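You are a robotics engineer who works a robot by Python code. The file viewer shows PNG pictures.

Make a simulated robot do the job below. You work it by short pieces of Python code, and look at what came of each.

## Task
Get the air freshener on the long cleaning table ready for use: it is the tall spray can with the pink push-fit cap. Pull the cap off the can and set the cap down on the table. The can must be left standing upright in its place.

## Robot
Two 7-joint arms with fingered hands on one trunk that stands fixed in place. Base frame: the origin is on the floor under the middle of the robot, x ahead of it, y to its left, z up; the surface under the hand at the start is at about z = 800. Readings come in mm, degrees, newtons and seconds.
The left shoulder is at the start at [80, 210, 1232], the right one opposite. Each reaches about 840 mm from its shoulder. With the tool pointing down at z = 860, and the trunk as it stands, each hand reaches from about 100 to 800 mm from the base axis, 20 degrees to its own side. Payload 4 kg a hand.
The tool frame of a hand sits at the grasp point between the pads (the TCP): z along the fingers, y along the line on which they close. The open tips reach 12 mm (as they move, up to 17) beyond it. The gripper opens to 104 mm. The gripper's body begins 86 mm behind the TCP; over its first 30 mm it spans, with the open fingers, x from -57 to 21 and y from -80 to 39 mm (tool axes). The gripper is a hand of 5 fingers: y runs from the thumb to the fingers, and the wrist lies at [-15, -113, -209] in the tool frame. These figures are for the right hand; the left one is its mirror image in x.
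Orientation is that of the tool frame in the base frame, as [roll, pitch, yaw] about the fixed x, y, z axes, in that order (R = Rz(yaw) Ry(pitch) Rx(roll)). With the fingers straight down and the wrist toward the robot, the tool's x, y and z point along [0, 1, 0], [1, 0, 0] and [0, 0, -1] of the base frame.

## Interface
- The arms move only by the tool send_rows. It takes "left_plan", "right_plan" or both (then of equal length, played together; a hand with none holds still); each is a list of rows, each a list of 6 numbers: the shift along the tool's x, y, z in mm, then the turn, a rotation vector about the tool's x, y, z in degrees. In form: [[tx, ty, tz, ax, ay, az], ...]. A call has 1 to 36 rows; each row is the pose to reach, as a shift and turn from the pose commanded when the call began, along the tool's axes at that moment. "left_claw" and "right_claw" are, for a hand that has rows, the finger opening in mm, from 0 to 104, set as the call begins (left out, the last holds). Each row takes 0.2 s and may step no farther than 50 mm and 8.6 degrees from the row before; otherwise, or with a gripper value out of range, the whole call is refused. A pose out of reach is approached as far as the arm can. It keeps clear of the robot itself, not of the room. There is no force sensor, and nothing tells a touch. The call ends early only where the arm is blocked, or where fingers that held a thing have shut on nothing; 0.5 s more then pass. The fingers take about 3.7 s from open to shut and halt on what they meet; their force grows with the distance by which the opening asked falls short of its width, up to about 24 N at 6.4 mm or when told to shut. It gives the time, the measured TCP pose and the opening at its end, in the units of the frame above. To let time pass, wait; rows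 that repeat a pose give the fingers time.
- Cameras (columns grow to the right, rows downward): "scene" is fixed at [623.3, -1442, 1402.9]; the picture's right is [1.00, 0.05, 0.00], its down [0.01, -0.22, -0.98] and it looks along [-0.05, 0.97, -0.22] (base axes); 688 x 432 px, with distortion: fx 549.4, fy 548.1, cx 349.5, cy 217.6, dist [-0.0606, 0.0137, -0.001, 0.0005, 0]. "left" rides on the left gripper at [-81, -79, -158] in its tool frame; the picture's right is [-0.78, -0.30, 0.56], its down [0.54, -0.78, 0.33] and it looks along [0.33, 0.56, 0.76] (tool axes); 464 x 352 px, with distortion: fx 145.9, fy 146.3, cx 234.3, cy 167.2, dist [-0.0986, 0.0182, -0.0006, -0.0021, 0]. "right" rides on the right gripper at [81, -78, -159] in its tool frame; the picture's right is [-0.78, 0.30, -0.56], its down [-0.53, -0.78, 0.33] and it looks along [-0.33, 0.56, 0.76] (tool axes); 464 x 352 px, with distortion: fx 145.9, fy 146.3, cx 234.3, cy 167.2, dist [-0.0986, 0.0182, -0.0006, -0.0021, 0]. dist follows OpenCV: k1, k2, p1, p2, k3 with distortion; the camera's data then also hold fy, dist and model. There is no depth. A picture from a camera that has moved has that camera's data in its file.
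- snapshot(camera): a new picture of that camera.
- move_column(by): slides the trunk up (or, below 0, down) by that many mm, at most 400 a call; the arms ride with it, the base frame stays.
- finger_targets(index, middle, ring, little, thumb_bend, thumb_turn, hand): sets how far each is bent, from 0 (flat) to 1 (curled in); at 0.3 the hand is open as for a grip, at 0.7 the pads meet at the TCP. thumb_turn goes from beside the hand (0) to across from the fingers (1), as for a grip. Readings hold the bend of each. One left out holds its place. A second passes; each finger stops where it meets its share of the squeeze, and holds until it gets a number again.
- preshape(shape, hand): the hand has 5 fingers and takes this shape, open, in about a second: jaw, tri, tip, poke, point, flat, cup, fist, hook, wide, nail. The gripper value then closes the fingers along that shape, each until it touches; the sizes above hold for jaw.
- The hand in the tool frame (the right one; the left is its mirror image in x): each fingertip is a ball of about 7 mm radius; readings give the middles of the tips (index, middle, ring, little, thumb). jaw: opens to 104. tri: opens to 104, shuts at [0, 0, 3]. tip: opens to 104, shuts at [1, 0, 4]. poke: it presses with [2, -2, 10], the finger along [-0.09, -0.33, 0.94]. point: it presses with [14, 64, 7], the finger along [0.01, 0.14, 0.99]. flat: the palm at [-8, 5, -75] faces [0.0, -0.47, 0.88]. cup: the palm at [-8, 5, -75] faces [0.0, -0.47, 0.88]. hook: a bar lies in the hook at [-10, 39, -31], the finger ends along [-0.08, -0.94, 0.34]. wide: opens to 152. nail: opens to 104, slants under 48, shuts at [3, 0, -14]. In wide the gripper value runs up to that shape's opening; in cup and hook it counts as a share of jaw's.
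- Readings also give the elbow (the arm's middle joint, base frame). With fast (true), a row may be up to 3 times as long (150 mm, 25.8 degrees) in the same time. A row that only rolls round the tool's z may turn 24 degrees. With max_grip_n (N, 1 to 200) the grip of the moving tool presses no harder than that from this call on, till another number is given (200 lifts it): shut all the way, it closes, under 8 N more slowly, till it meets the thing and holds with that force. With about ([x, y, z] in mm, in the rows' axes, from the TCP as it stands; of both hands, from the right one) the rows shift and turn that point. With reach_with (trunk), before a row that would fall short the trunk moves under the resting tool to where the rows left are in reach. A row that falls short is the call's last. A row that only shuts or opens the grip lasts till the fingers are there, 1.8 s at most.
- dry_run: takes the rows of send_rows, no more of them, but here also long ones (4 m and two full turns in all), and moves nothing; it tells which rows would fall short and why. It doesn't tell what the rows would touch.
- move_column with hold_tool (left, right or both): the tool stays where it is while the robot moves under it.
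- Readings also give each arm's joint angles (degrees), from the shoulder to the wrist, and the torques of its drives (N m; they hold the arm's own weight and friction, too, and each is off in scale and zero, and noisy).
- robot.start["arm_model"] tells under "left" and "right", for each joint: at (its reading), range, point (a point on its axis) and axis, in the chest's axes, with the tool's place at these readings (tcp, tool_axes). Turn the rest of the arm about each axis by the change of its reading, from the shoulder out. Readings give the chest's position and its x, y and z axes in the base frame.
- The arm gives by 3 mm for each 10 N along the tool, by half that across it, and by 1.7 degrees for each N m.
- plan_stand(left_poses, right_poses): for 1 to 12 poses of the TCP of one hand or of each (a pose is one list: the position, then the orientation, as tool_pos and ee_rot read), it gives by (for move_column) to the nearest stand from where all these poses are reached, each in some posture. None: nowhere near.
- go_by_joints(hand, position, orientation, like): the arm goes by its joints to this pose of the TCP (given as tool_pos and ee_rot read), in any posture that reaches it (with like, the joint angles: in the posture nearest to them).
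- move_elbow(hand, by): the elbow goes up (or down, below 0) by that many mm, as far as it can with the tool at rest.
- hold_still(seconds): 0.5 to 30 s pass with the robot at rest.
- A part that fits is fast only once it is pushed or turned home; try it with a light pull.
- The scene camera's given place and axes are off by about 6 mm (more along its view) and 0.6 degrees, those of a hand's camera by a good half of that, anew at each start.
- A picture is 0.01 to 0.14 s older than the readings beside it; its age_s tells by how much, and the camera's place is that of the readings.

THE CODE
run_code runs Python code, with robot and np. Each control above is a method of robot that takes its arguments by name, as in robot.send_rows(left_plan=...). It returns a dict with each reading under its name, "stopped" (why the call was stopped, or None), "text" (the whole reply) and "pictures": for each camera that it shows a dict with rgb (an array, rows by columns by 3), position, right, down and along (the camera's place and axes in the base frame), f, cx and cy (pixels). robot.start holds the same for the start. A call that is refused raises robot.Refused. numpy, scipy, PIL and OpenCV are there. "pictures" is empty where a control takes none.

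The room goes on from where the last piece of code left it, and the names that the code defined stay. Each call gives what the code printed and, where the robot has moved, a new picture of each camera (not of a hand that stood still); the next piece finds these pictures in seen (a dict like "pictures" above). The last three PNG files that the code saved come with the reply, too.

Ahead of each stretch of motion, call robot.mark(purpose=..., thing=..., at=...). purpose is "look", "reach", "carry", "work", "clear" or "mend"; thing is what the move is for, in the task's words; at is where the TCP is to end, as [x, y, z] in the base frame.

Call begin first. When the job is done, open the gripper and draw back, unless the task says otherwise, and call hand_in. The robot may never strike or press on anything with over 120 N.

Request:
begin()

```text
The code runs in /workdir/runs/start0.
time_s: 0.0
left_tool_pos: [559.0, 195.9, 1154.1]
left_ee_rot: [-180.0, 0.0, 90.0]
left_finger_gap: 103.8
left_shape: jaw
left_bend: [0.3, 0.3, 0.3, 0.3, 0.3, 0.97]
left_fingertips: [[-5.9, 58.4, 3.3], [10.5, 58.7, 4.5], [28.5, 60.5, -0.2], [43.0, 56.9, -19.0], [0.5, -58.3, 2.0]]
left_joint angles: [-22.2, 69.2, 29.7, 92.9, -30.8, -113.7, -23.2]
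left_joint torques: [-0.49, 16.89, -3.48, 1.26, 0.4, 1.01, -0.15]
left_elbow: [330.0, 95.8, 1110.9]
right_tool_pos: [535.7, -253.5, 1184.1]
right_ee_rot: [-179.9, -0.1, 90.0]
right_finger_gap: 103.8
right_shape: jaw
right_bend: [0.3, 0.3, 0.3, 0.3, 0.3, 0.97]
right_fingertips: [[5.7, 57.6, 3.2], [-11.1, 58.7, 4.1], [-27.6, 58.7, 0.3], [-43.1, 56.4, -19.1], [0.9, -59.5, 1.8]]
right_joint angles: [33.3, 74.1, -29.9, 94.2, 41.8, -115.5, 21.0]
right_joint torques: [0.26, 11.96, 1.76, 1.58, -0.29, 0.88, -0.08]
right_elbow: [311.6, -373.3, 1133.0]
trunk travel left (down, up): [-607.0, 233.0]
chest position: [5.0, -1.4, 1233.0]
chest axes: [[1.0, -0.0002, -0.0031], [0.0002, 1.0, 0.0007], [0.0031, -0.0007, 1.0]]
at 0 s; pictures: scene, right, left
```

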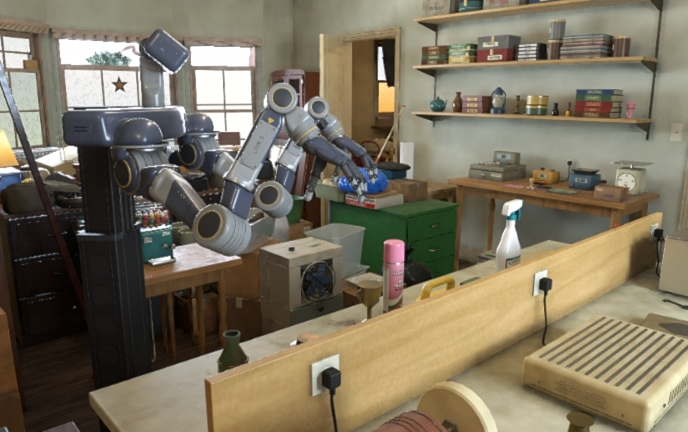

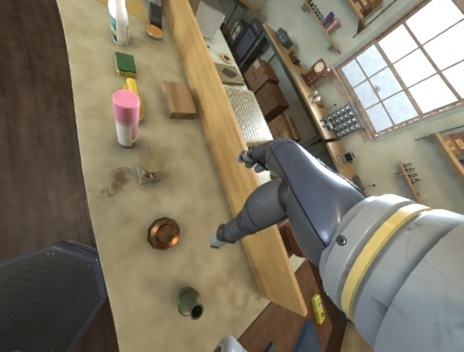

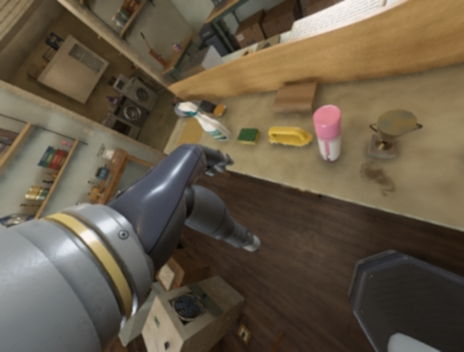

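```python
from PIL import Image
import cv2, json
S=robot.start
print(S.keys())
P=S['pictures']
for k,p in P.items():
    print(k,{a:(np.round(b,4).tolist() if not isinstance(b,str) else b) for a,b in p.items() if a!='rgb'})
print(json.dumps(S['arm_model'],default=lambda o:np.round(o,3).tolist()))
def crop(p,box,s,name):
    im=Image.fromarray(p['rgb']).crop(box); im=im.resize((im.width*s,im.height*s),Image.BICUBIC); im.save(name)
crop(P['scene'],(330,190,550,340),5,'a.png')
crop(P['right'],(80,50,220,210),6,'b.png')
crop(P['left'],(260,70,440,210),6,'c.png')
```

```text
dict_keys(['stopped', 'text', 'time_s', 'left_tool_pos', 'left_ee_rot', 'left_finger_gap', 'left_shape', 'left_bend', 'left_fingertips', 'left_joint angles', 'left_joint torques', 'left_elbow', 'right_tool_pos', 'right_ee_rot', 'right_finger_gap', 'right_shape', 'right_bend', 'right_fingertips', 'right_joint angles', 'right_joint torques', 'right_elbow', 'trunk travel left (down, up)', 'chest position', 'chest axes', 'pictures', 'arm_model'])
scene {'position': [623.3, -1442.0, 1402.9], 'right': [0.9989, 0.0475, 0.0], 'down': [0.0105, -0.2212, -0.9752], 'along': [-0.0463, 0.9741, -0.2214], 'f': 549.4, 'cx': 349.5, 'cy': 217.6, 'fy': 548.1, 'dist': [-0.0606, 0.0137, -0.001, 0.0005, 0.0], 'model': 'radial', 'age_s': 0.074}
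right {'position': [458.5, -173.9, 1341.6], 'right': [0.297, -0.7765, 0.5557], 'down': [-0.7768, -0.5349, -0.3323], 'along': [0.5554, -0.333, -0.7621], 'f': 145.9, 'cx': 234.3, 'cy': 167.2, 'fy': 146.3, 'dist': [-0.0986, 0.0182, -0.0006, -0.0021, 0.0], 'model': 'radial', 'age_s': 0.031}
left {'position': [480.7, 114.1, 1313.2], 'right': [-0.2968, -0.7756, -0.5572], 'down': [-0.7769, 0.5354, -0.3313], 'along': [0.5552, 0.3345, -0.7615], 'f': 145.9, 'cx': 234.3, 'cy': 167.2, 'fy': 146.3, 'dist': [-0.0986, 0.0182, -0.0006, -0.0021, 0.0], 'model': 'radial', 'age_s': 0.036}
{"left": {"at": [-22.19, 69.21, 29.73, 92.86, -30.82, -113.7, -23.16], "range": [[-107.0, 107.0], [-66.0, 124.0], [-147.0, 147.0], [2.0, 147.0], [-164.0, 164.0], [-115.0, 115.0], [-172.0, 172.0]], "point": [[75.9, 210.9, 70.2], [76.2, 210.8, 0.2], [154.2, 179.0, -31.5], [326.8, 98.0, -121.6], [349.9, 139.3, -35.8], [436.9, 212.9, 133.5], [479.3, 212.8, 77.8]], "axis": [[-0.0031, 0.0007, 1.0], [-0.3777, -0.9259, -0.0005], [-0.8668, 0.3534, 0.3519], [-0.1665, -0.8702, 0.4637], [-0.4263, -0.3606, -0.8296], [0.3126, -0.9193, 0.2389], [-0.6059, 0.0007, 0.7956]], "slides": [false, false, false, false, false, false, false], "tcp": [551.4, 197.7, -75.2], "tool_axes": [[0.0003, 1.0, -0.0007], [1.0, -0.0003, 0.0051], [0.0051, -0.0007, -1.0]]}, "right": {"at": [33.35, 74.1, -29.86, 94.24, 41.76, -115.54, 21.04], "range": [[-107.0, 107.0], [-66.0, 124.0], [-147.0, 147.0], [2.0, 147.0], [-164.0, 164.0], [-115.0, 115.0], [-172.0, 172.0]], "point": [[75.9, -209.1, 70.5], [76.2, -209.2, 0.5], [148.5, -256.8, -23.9], [308.0, -373.5, -97.6], [330.5, -332.3, -11.5], [413.9, -266.1, 162.6], [456.3, -266.2, 106.9]], "axis": [[0.0031, -0.0007, -1.0], [-0.5497, -0.8354, -0.0011], [0.8043, -0.5288, -0.2711], [-0.3643, -0.7991, 0.4782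], [0.4087, 0.3242, 0.8531], [0.2856, -0.9333, 0.2179], [0.6059, -0.0003, -0.7955]], "slides": [false, false, false, false, false, false, false], "tcp": [528.5, -251.2, -46.1], "tool_axes": [[0.0, 1.0, -0.0004], [1.0, 0.0, 0.0051], [0.0051, -0.0004, -1.0]]}}
at 0 s; pictures: a.png, b.png, c.png
```

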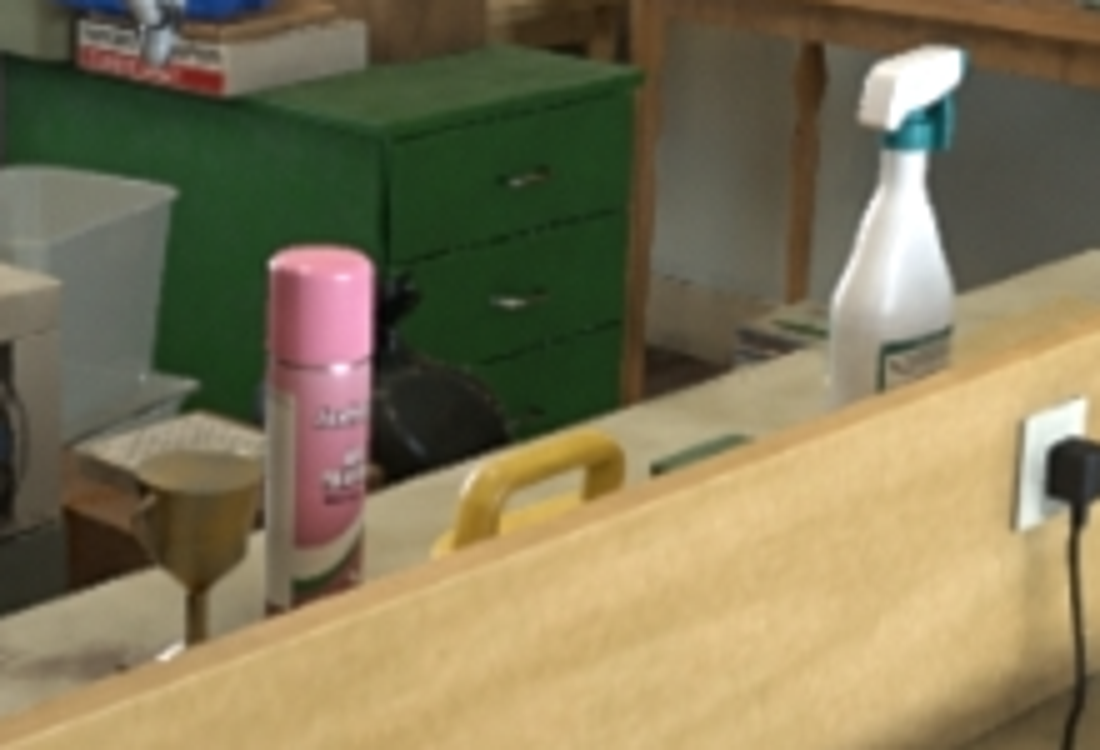

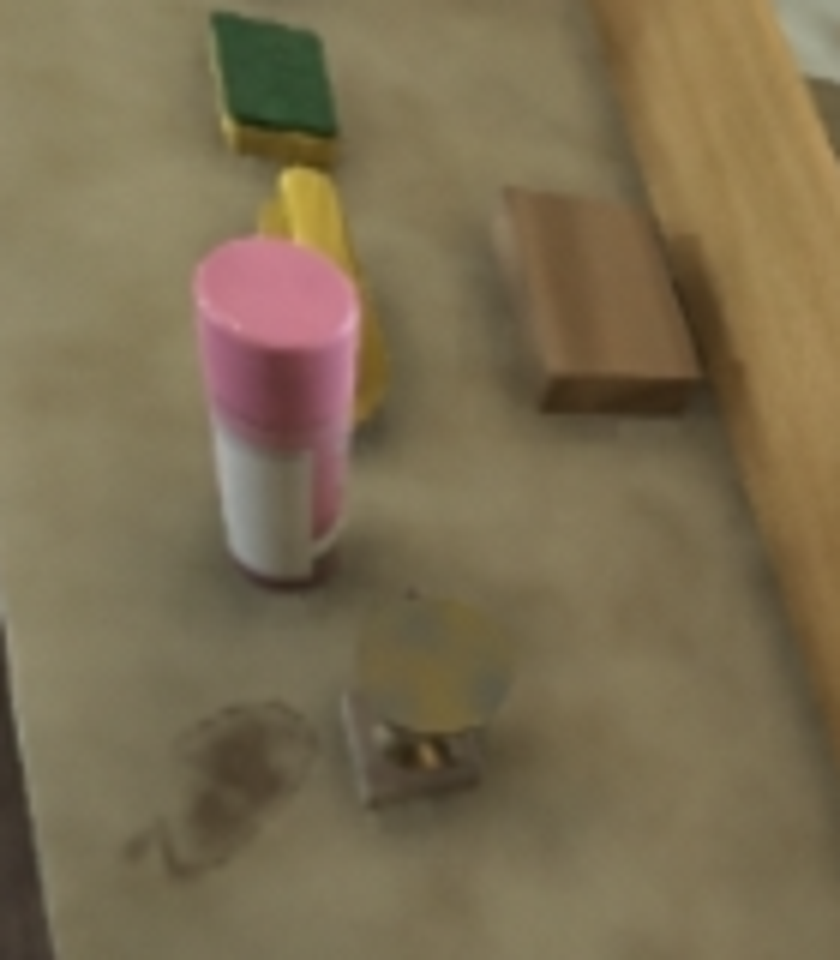

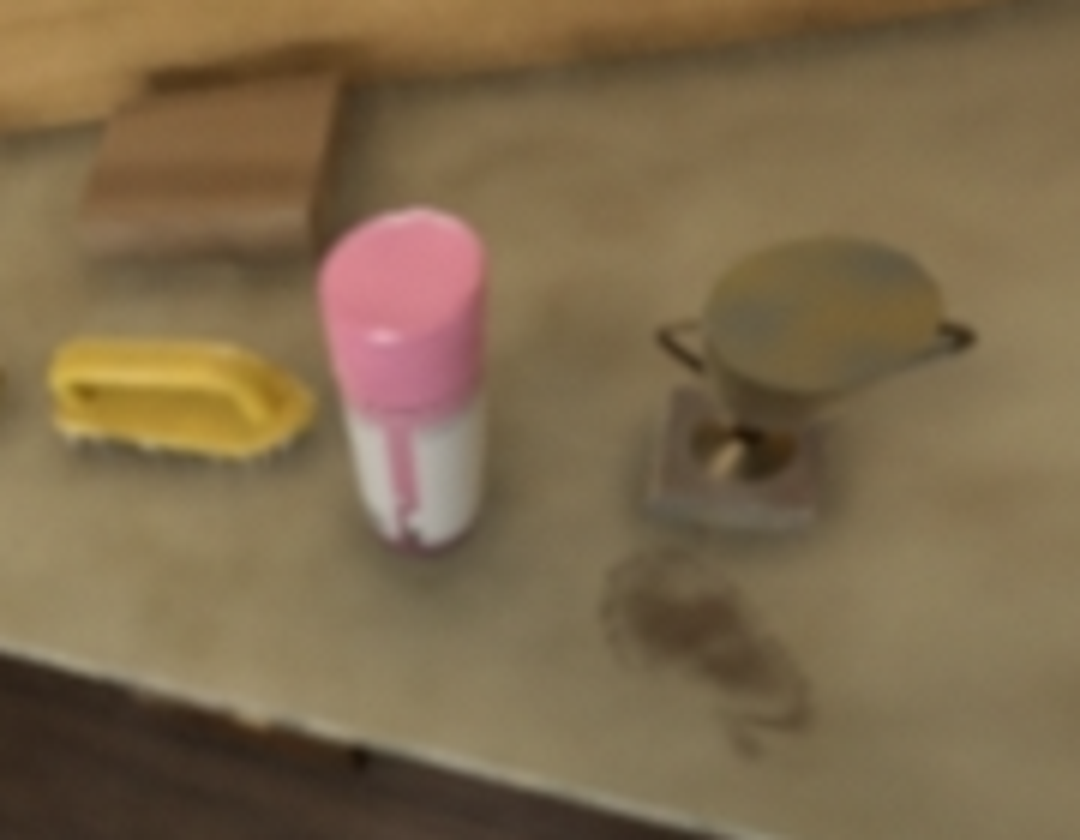

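```python
def Kd(p): return np.array([[p['f'],0,p['cx']],[0,p['fy'],p['cy']],[0,0,1.]]),np.array(p['dist'],float)
def Rc(p): return np.array([p['right'],p['down'],p['along']],float)
def ray(p,u,v):
    K,d=Kd(p)
    x=cv2.undistortPointsIter(np.array([[[u,v]]],float),K,d,None,None,(3,200,1e-9))[0,0]
    r=Rc(p).T@np.array([x[0],x[1],1]); return np.array(p['position'],float),r/np.linalg.norm(r)
def proj(p,X):
    K,d=Kd(p); X=np.atleast_2d(np.array(X,float))
    c=(X-np.array(p['position']))@Rc(p).T
    return cv2.projectPoints(c,np.zeros(3),np.zeros(3),K,d)[0][:,0]
def tri(rs):
    A=np.zeros((3,3));b=np.zeros(3)
    for o,r in rs:
        M=np.eye(3)-np.outer(r,r);A+=M;b+=M@o
    X=np.linalg.solve(A,b)
    return X.round(1),[round(float(np.linalg.norm(np.cross(X-o,r))),1) for o,r in rs]
def onz(p,u,v,z):
    o,r=ray(p,u,v); return (o+r*(z-o[2])/r[2]).round(1)
sc=lambda a,b:ray(P['scene'],330+a/5-.5,190+b/5-.5)
rr=lambda a,b:ray(P['right'],80+a/6-.5,50+b/6-.5)
ll=lambda a,b:ray(P['left'],260+a/6-.5,70+b/6-.5)
print('top',tri([sc(321,262),rr(277,292),ll(403,275)]), tri([rr(277,292),ll(403,275)]))
print('trophy top',tri([sc(200,472),rr(435,663),ll(825,315)]))
print('stain',tri([rr(245,770),ll(680,620)]), tri([rr(135,850),ll(745,742)]))
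print('trophy base corner',tri([rr(345,695),ll(650,500)]),tri([rr(368,795),ll(815,515)]))
print('block', tri([rr(700,378),ll(340,72)]), tri([rr(550,375),ll(310,215)]))
for n,(a,b) in dict(canbase=(420,555),brushtip=(315,405),brushend=(50,400),edge1=(0,650),edge2=(750,838),board1=(0,135),board2=(1000,8)).items():
    print(n,onz(P['left'],260+a/6-.5,70+b/6-.5,800))
for n,(a,b) in dict(canbase=(280,590),edge1=(0,600),edge2=(55,958),board1=(590,0),board2=(838,800)).items():
    print(n,onz(P['right'],80+a/6-.5,50+b/6-.5,800))
for n,(a,b) in dict(copper=(164,233),vase=(188,301),bend=(265,295),edge=(110,300),edge2=(65,40)).items():
    print(n,onz(P['right'],a,b,800))
crop(P['scene'],(0,0,688,432),2,'a.png')
crop(P['right'],(0,0,464,352),3,'b.png')
crop(P['left'],(0,0,464,352),3,'c.png')
```

```text
top (array([ 6.7700e+02, -5.0000e-01,  1.0119e+03]), [3.7, 6.6, 3.1]) (array([ 6.7590e+02, -3.0000e-01,  1.0166e+03]), [4.6, 4.6])
trophy top (array([ 612.5, -121.2,  932.7]), [2.5, 7.5, 5.6])
stain (array([563.7, -57.9, 800.2]), [3.3, 3.3]) (array([505. , -42.5, 802.5]), [3.5, 3.5])
trophy base corner (array([615.6, -77.5, 824.2]), [5.3, 5.3]) (array([ 572.7, -117.9,  831.6]), [6.3, 6.3])
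block (array([ 927.6, -126.6,  859.3]), [4.6, 4.6]) (array([852.8, -52.4, 854.5]), [5.3, 5.3])
canbase [653.5  16.  800. ]
brushtip [767.1   7.1 800. ]
brushend [889.2 138.8 800. ]
edge1 [740.7 253.1 800. ]
edge2 [467.1 -18.8 800. ]
board1 [1164.3   48.7  800. ]
board2 [ 741.4 -361.2  800. ]
canbase [662.  -10.4 800. ]
edge1 [581.5  82.4 800. ]
edge2 [452.2 -45.6 800. ]
board1 [1308.1  174.5  800. ]
board2 [ 738.  -369.9  800. ]
copper [ 477.5 -262.   800. ]
vase [ 321.2 -427.   800. ]
bend [ 393.5 -755.9  800. ]
edge [ 282.  -219.1  800. ]
edge2 [892.4 394.9 800. ]
at 0 s; pictures: a.png, b.png, c.png
```

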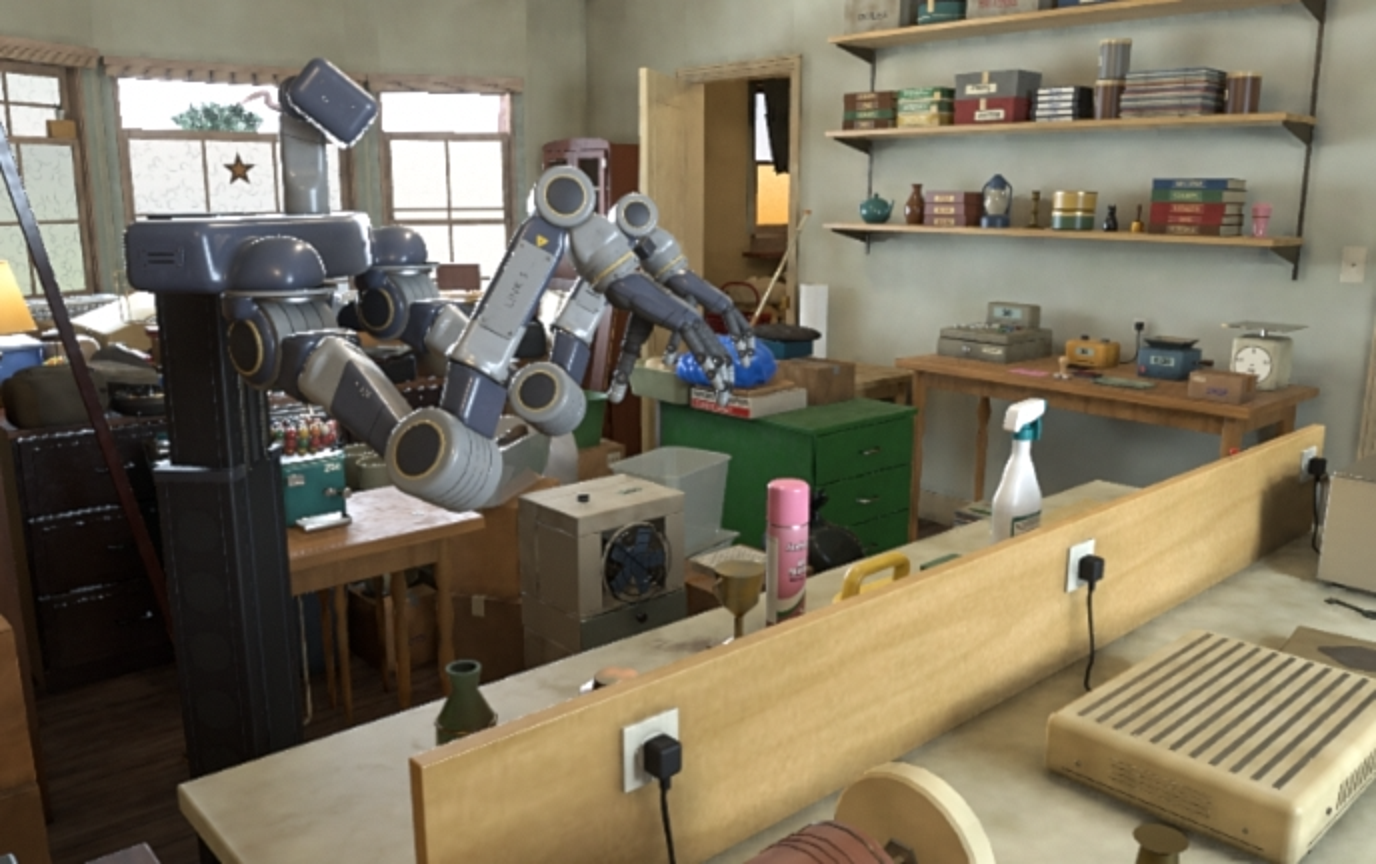

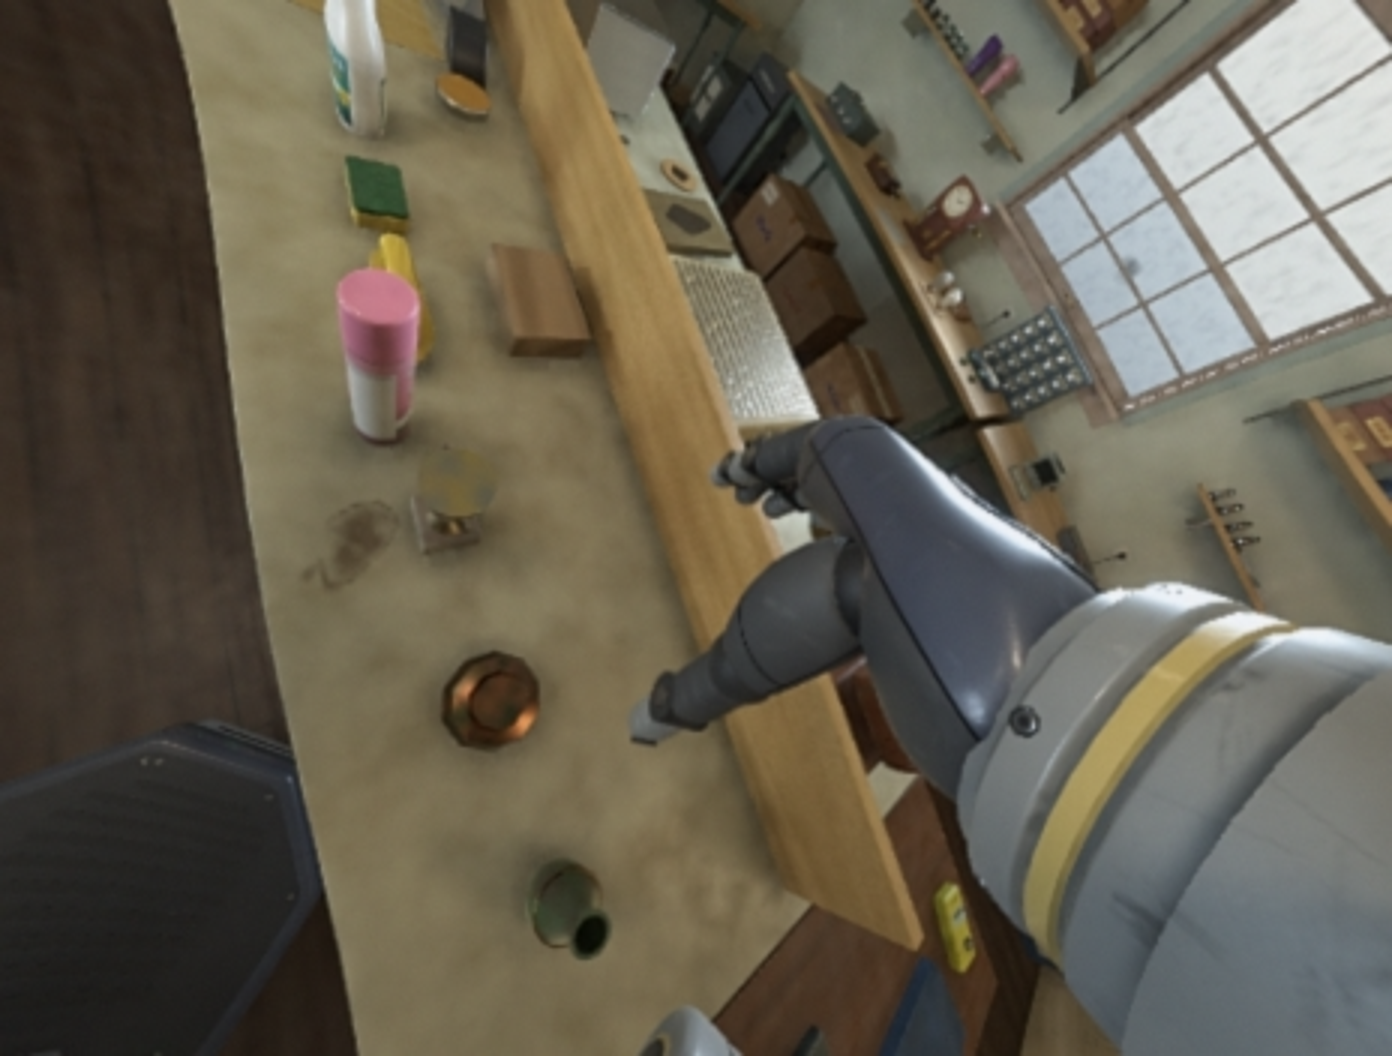

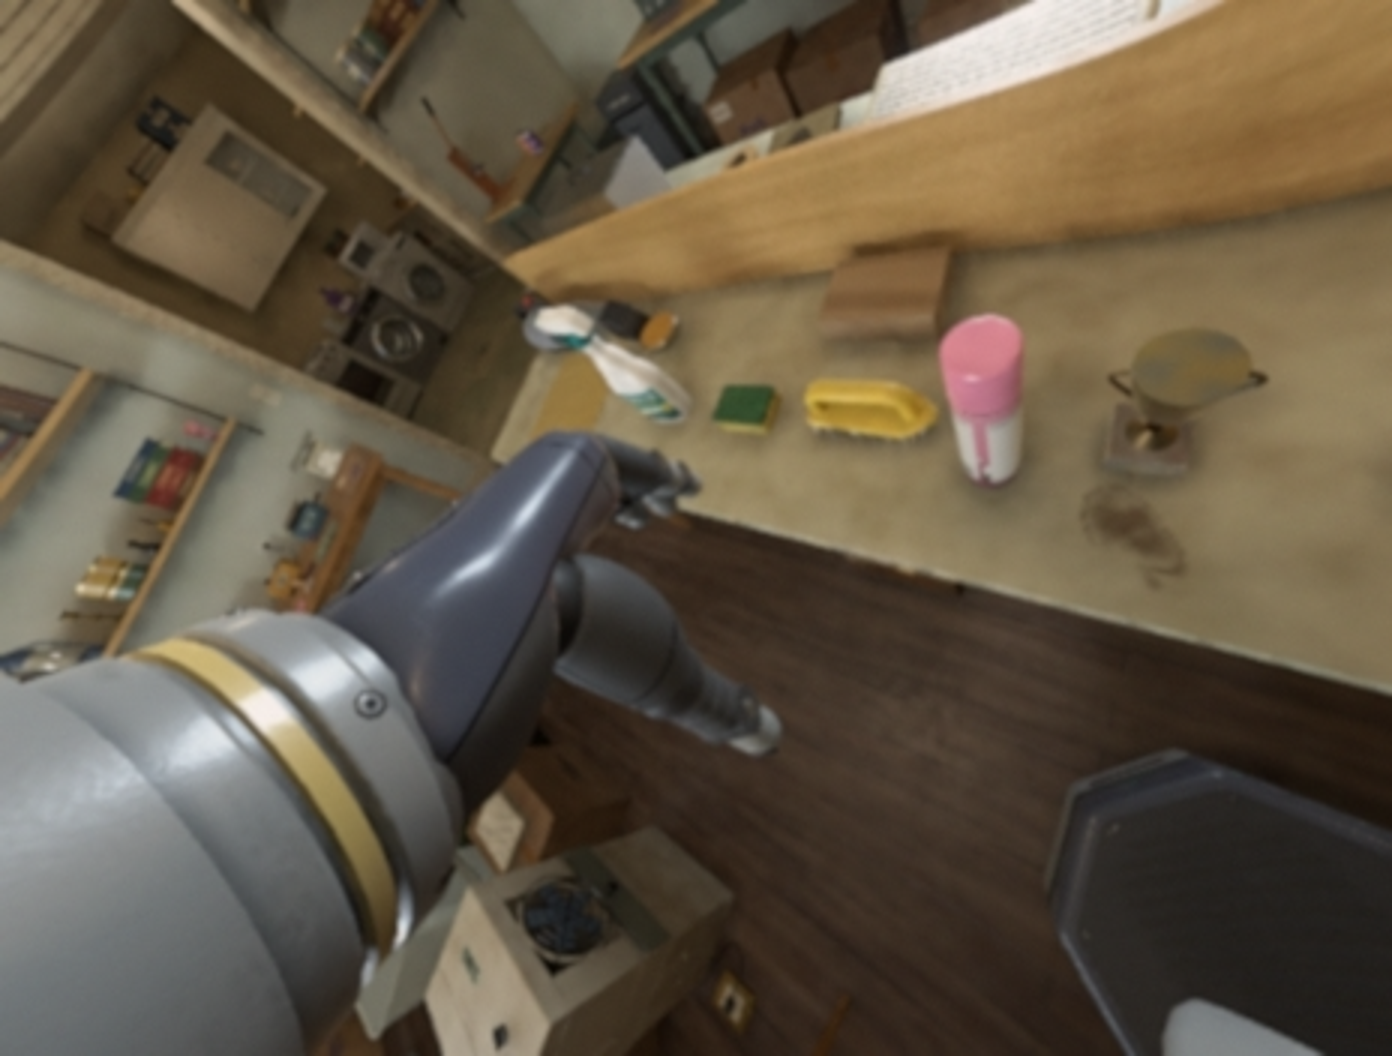

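```python
from scipy.spatial.transform import Rotation as Ro, Slerp
def Rof(e): return Ro.from_euler('xyz',e,degrees=True)
cmd={h:(np.array(S[h+'_tool_pos'],float),Rof(S[h+'_ee_rot'])) for h in('left','right')}
def Rside(a):
    a=np.radians(a); z=np.array([np.cos(a),np.sin(a),0]); x=np.array([0,0,-1.]); return Ro.from_matrix(np.array([x,np.cross(z,x),z]).T)
def Rdown(a):
    a=np.radians(a); y=np.array([np.cos(a),np.sin(a),0]); z=np.array([0,0,-1.]); return Ro.from_matrix(np.array([np.cross(y,z),y,z]).T)
def ease(n):
    t=np.arange(1,n+1)/n; return 0.5-0.5*np.cos(np.pi*t)
def path(h,p1,R1,n,ctrl=None):
    p0,R0=cmd[h]; p1=np.array(p1,float); R1=R0 if R1 is None else R1
    sl=Slerp([0,1],Ro.concatenate([R0,R1])); out=[]
    for s in ease(n):
        pts=[p0]+[np.array(c,float) for c in (ctrl or [])]+[p1]
        while len(pts)>1: pts=[a*(1-s)+b*s for a,b in zip(pts[:-1],pts[1:])]
        out.append((pts[0],sl(min(s,1))))
    return out
def rows(h,poses):
    p0,R0=cmd[h]
    return [list(map(float,np.r_[R0.inv().apply(p-p0),(R0.inv()*R).as_rotvec(degrees=True)])) for p,R in poses]
def send(L=None,R=None,**kw):
    if L: kw['left_plan']=rows('left',L)
    if R: kw['right_plan']=rows('right',R)
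    r=robot.send_rows(**kw)
    if L: cmd['left']=L[-1]
    if R: cmd['right']=R[-1]
    print(r['text']); return r
can=np.array([677,0.])
RL=Rside(-55); RR=Rdown(20)
gL=np.array([677,0,912.]); preL=gL-RL.apply([0,0,105])
L=path('left',preL,RL,20); Rr=path('right',[677,0,1085],RR,20)
print(robot.dry_run(left_plan=rows('left',L+[(gL,RL)]),right_plan=rows('right',Rr+[(np.array([677,0,985.]),RR)]))['text'])
e=lambda R:list(R.as_euler('xyz',degrees=True))
print(robot.plan_stand(left_poses=[list(gL)+e(RL),list(preL)+e(RL)],right_poses=[[677,0,985]+e(RR),[677,0,1085]+e(RR),[710,-210,828]+e(Rdown(20))])['text'])
print('brush',tri([rr(300,175),ll(70,355)]),tri([rr(365,420),ll(315,405)]))
crop(P['right'],(190,120,310,270),7,'b.png')
crop(P['left'],(160,130,290,270),7,'c.png')
```

```text
every row is in reach
left fingertips at the last pose, as now bent (base frame): [[724.0, 32.0, 918.0], [726.0, 31.0, 901.0], [724.0, 35.0, 884.0], [711.0, 49.0, 869.0], [628.0, -35.0, 912.0]]
right fingertips at the last pose, as now bent (base frame): [[729.0, 27.0, 981.0], [735.0, 11.0, 980.0], [741.0, -5.0, 984.0], [744.0, -20.0, 1003.0], [621.0, -19.0, 982.0]]
solution.py:74: UserWarning: Gimbal lock detected. Setting third angle to zero since it is not possible to uniquely determine all angles.
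by: -100.0
brush (array([837.6, 110.2, 893.5]), [2.9, 2.9]) (array([759.3,  12. , 830.2]), [7.9, 7.9])
at 0 s; pictures: scene, b.png, c.png
```

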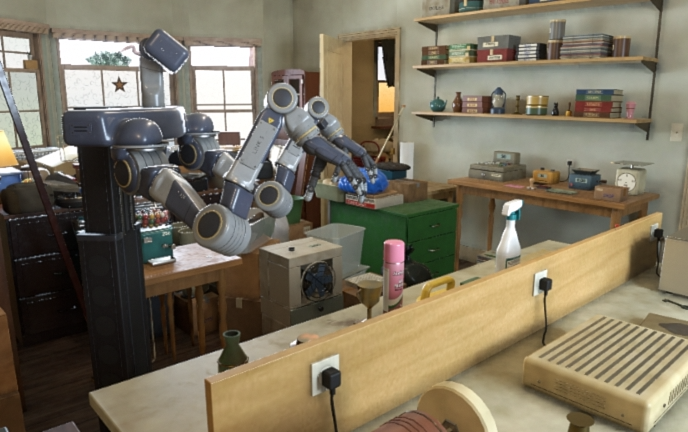

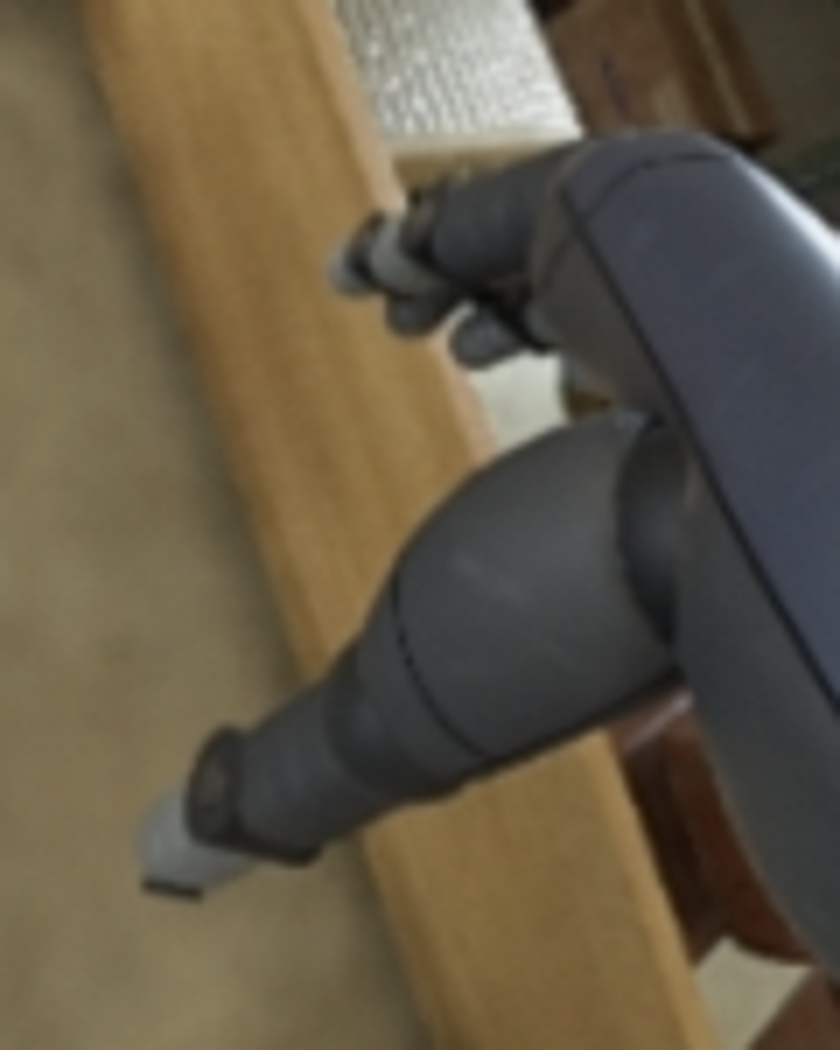

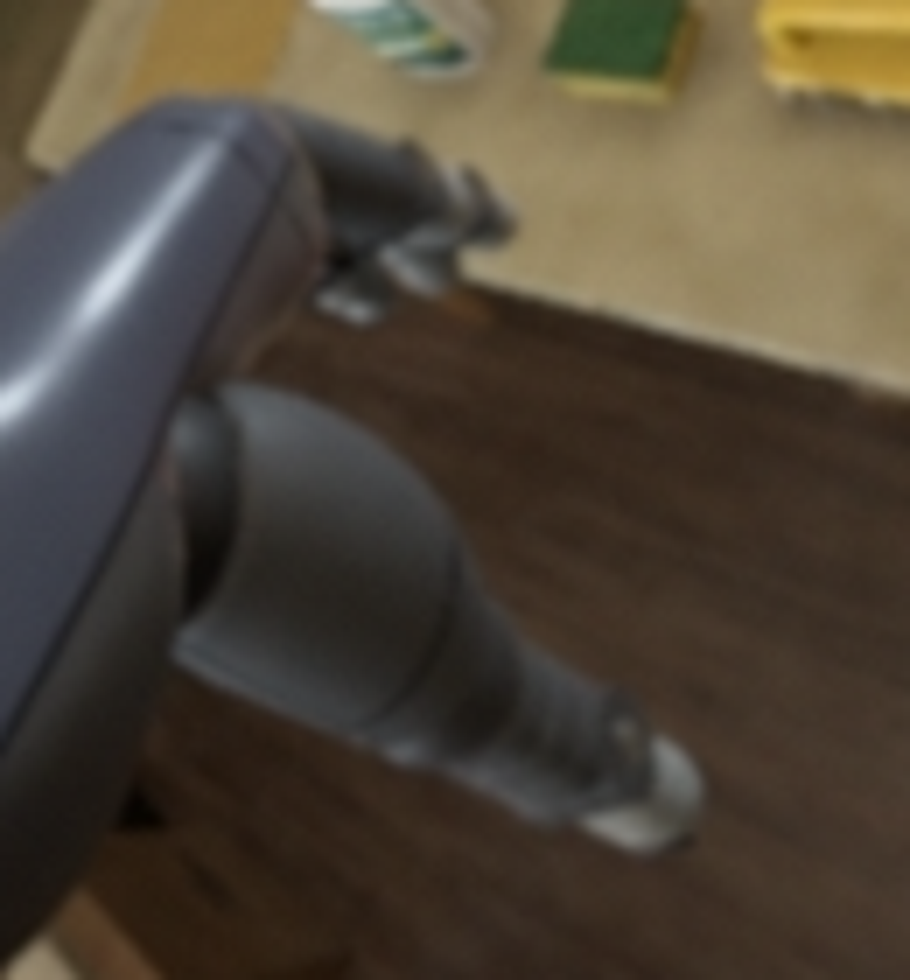

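```python
import warnings; warnings.filterwarnings('ignore')
def ortho(p,z=800,x0=400,x1=1000,y0=-400,y1=250,s=1.2):
    xs=np.arange(x1,x0,-1/s); ys=np.arange(y1,y0,-1/s)
    X,Y=np.meshgrid(xs,ys,indexing='ij')
    uv=proj(p,np.c_[X.ravel(),Y.ravel(),np.full(X.size,z)]).reshape(*X.shape,2).astype(np.float32)
    im=cv2.remap(p['rgb'],uv[...,0],uv[...,1],cv2.INTER_CUBIC)
    for x in range(int(np.ceil(x0/100)*100),x1,100):
        for y in range(int(np.ceil(y0/100)*100),y1,100):
            c=(int((y1-y)*s),int((x1-x)*s)); cv2.circle(im,c,2,(0,0,255),-1); cv2.putText(im,f'{x},{y}',c,0,0.35,(255,255,255))
    return im
Image.fromarray(np.hstack([ortho(P['left']),ortho(P['right'])])).save('a.png')
for spot,a in (((710,-210),20),((690,-215),10),((620,-270),0),((760,-110),20)):
    pp=Rr+[(np.array([677,0,985.]),RR),(np.array([677,0,1070.]),RR),(np.array([*spot,1050.]),Rdown(a)),(np.array([*spot,822.]),Rdown(a))]
    print(spot,robot.dry_run(right_plan=rows('right',pp))['text'].split('\n')[0], robot.plan_stand(right_poses=[[*spot,822]+e(Rdown(a))])['text'])
print(robot.plan_stand(left_poses=[list(gL)+e(RL),list(preL)+e(RL)])['text'])
```

```text
(710, -210) every row is in reach by: -200.0
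(690, -215) every row is in reach by: -200.0
(620, -270) every row is in reach by: 0.0
(760, -110) right hand would fall short: row 24 (row 24: joint 4 at its end (1 is at the shoulder); short by 36.0 mm and 0.0 degrees; the last pose is in reach with the trunk moved by -50.0 mm; with reach_with the robot looks for a place from which the rows are in reach) by: None
by: -100.0
at 0 s; pictures: scene, a.png
```

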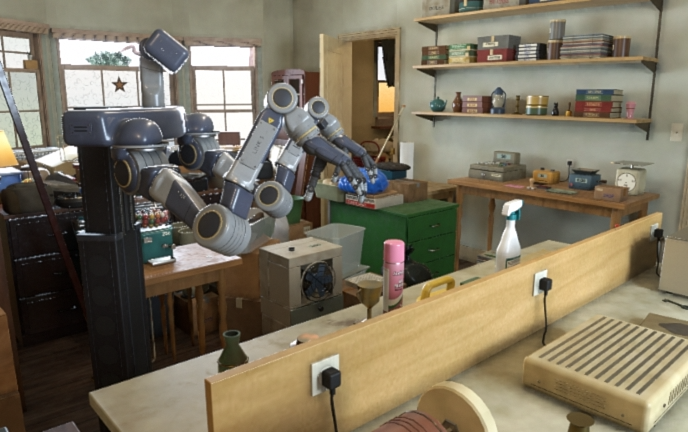

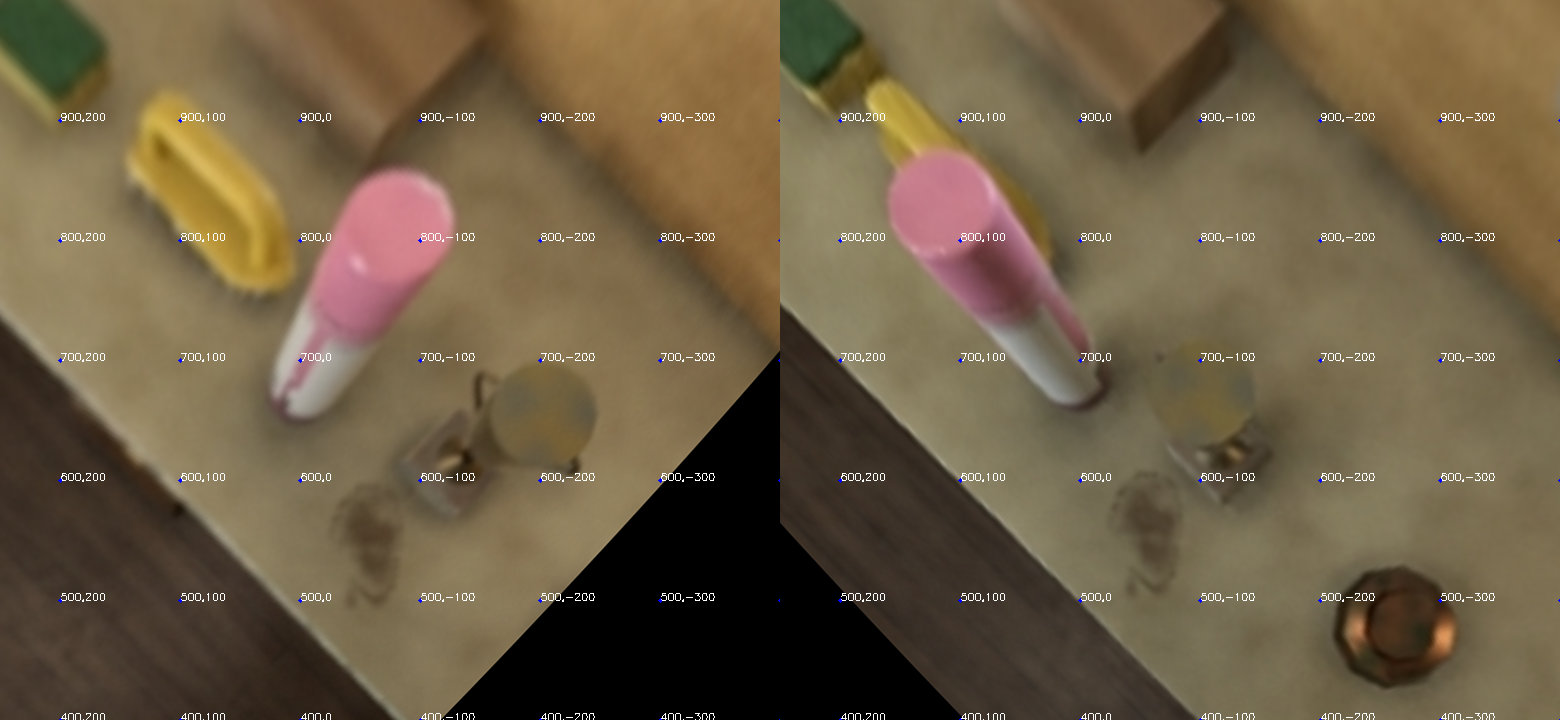

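```python
robot.mark(purpose='reach',thing='air freshener can and its pink cap',at=[677,0,912])
r=robot.preshape(shape='tri',hand='right'); print(r['right_fingertips'],r['right_bend'])
L=path('left',preL,RL,20,ctrl=[preL-RL.apply([0,0,70])+np.array([0,0,40])]); Rr=path('right',[677,0,1070],RR,20,ctrl=[[660,-30,1150]])
r1=send(L,Rr,left_claw=92,right_claw=88)
```

```text
[[8.1, 57.8, 3.2], [-8.4, 59.2, 3.3], [-24.9, -8.0, -49.6], [-36.6, -9.7, -54.9], [0.9, -59.5, 1.8]] [0.31, 0.3, 0.92, 0.92, 0.3, 0.97]
time_s: 6.0
left_tool_pos: [614.9, 87.7, 912.1]
left_ee_rot: [151.9, 89.8, 96.9]
left_finger_gap: 91.9
left_shape: jaw
left_bend: [0.35, 0.35, 0.34, 0.34, 0.35, 0.98]
left_fingertips: [[-5.7, 53.0, 4.7], [11.1, 52.9, 3.9], [27.1, 54.2, 0.1], [42.8, 54.2, -16.2], [0.1, -53.8, 3.1]]
left_joint angles: [-58.7, 37.2, 102.4, 71.8, 69.4, -51.4, -28.8]
left_joint torques: [-0.95, 9.91, -4.46, 4.17, 0.89, -0.67, -0.17]
left_elbow: [159.1, 40.5, 996.2]
right_tool_pos: [675.5, 2.0, 1069.7]
right_ee_rot: [-179.9, 0.0, 109.7]
right_finger_gap: 88.7
right_shape: tri
right_bend: [0.36, 0.36, 0.95, 0.96, 0.36, 0.98]
right_fingertips: [[9.4, 51.1, 4.0], [-9.2, 51.3, 3.3], [-25.2, -6.9, -55.5], [-36.5, -8.8, -61.5], [-0.6, -52.1, 3.7]]
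right_joint angles: [3.1, 78.9, -53.2, 53.5, 44.5, -76.1, 19.9]
right_joint torques: [-0.09, 15.89, 2.72, 3.04, -0.28, 0.79, -0.09]
right_elbow: [370.6, -241.7, 1162.3]
left joints allow a turn about the tool's z of: [80.0, -170.0]
right joints allow a turn about the tool's z of: [70.0, -60.0]
trunk travel left (down, up): [-607.0, 233.0]
chest position: [2.7, -0.5, 1231.9]
chest axes: [[1.0, 0.0, -0.003], [0.0, 1.0, 0.0002], [0.003, -0.0002, 1.0]]
at 6 s; pictures: scene, right, left
```

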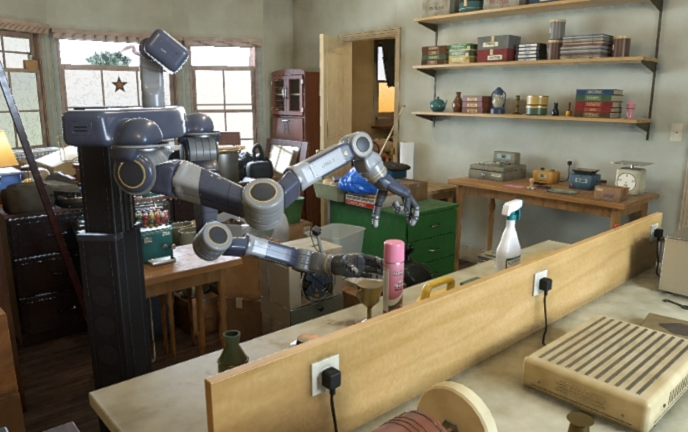

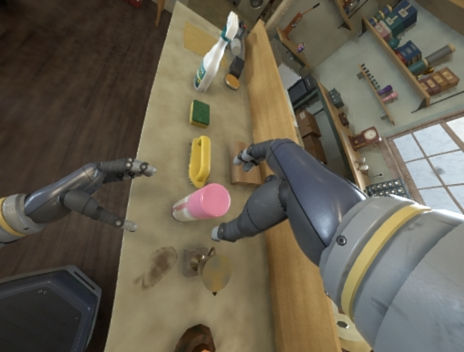

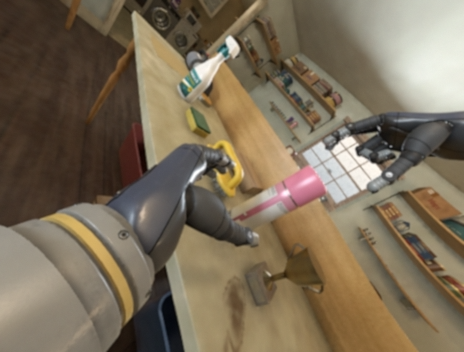

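```python
P1=dict(seen)
def tips(r,h): return Rof(r[h+'_ee_rot']).apply(np.array(r[h+'_fingertips']))+np.array(r[h+'_tool_pos'])
def circ(c,z,rad): 
    t=np.linspace(0,2*np.pi,48); return np.c_[c[0]+rad*np.cos(t),c[1]+rad*np.sin(t),np.full(48,z)]
def over(p,box,s,name,curves=[],pts=[]):
    im=Image.fromarray(p['rgb']).crop(box); im=np.array(im.resize((im.width*s,im.height*s),Image.BICUBIC))
    f=lambda X:((proj(p,X)+.5-np.array(box[:2]))*s).round().astype(np.int32)
    for c in curves:
        for q in f(c): cv2.circle(im,tuple(map(int,q)),1,(0,255,0),-1)
    for X in pts:
        for q in f(X): cv2.circle(im,tuple(map(int,q)),3,(255,0,0),-1)
    Image.fromarray(im).save(name)
cv=[circ(can,z,28.5) for z in(800,958,1012)]; tp=[tips(r1,'left'),tips(r1,'right')]
over(P1['scene'],(320,160,460,320),7,'a.png',cv,tp)
over(P1['right'],(105,130,275,300),6,'b.png',cv,tp)
over(P1['left'],(200,100,430,310),5,'c.png',cv,tp)
```

```text
at 6 s; pictures: a.png, b.png, c.png
```

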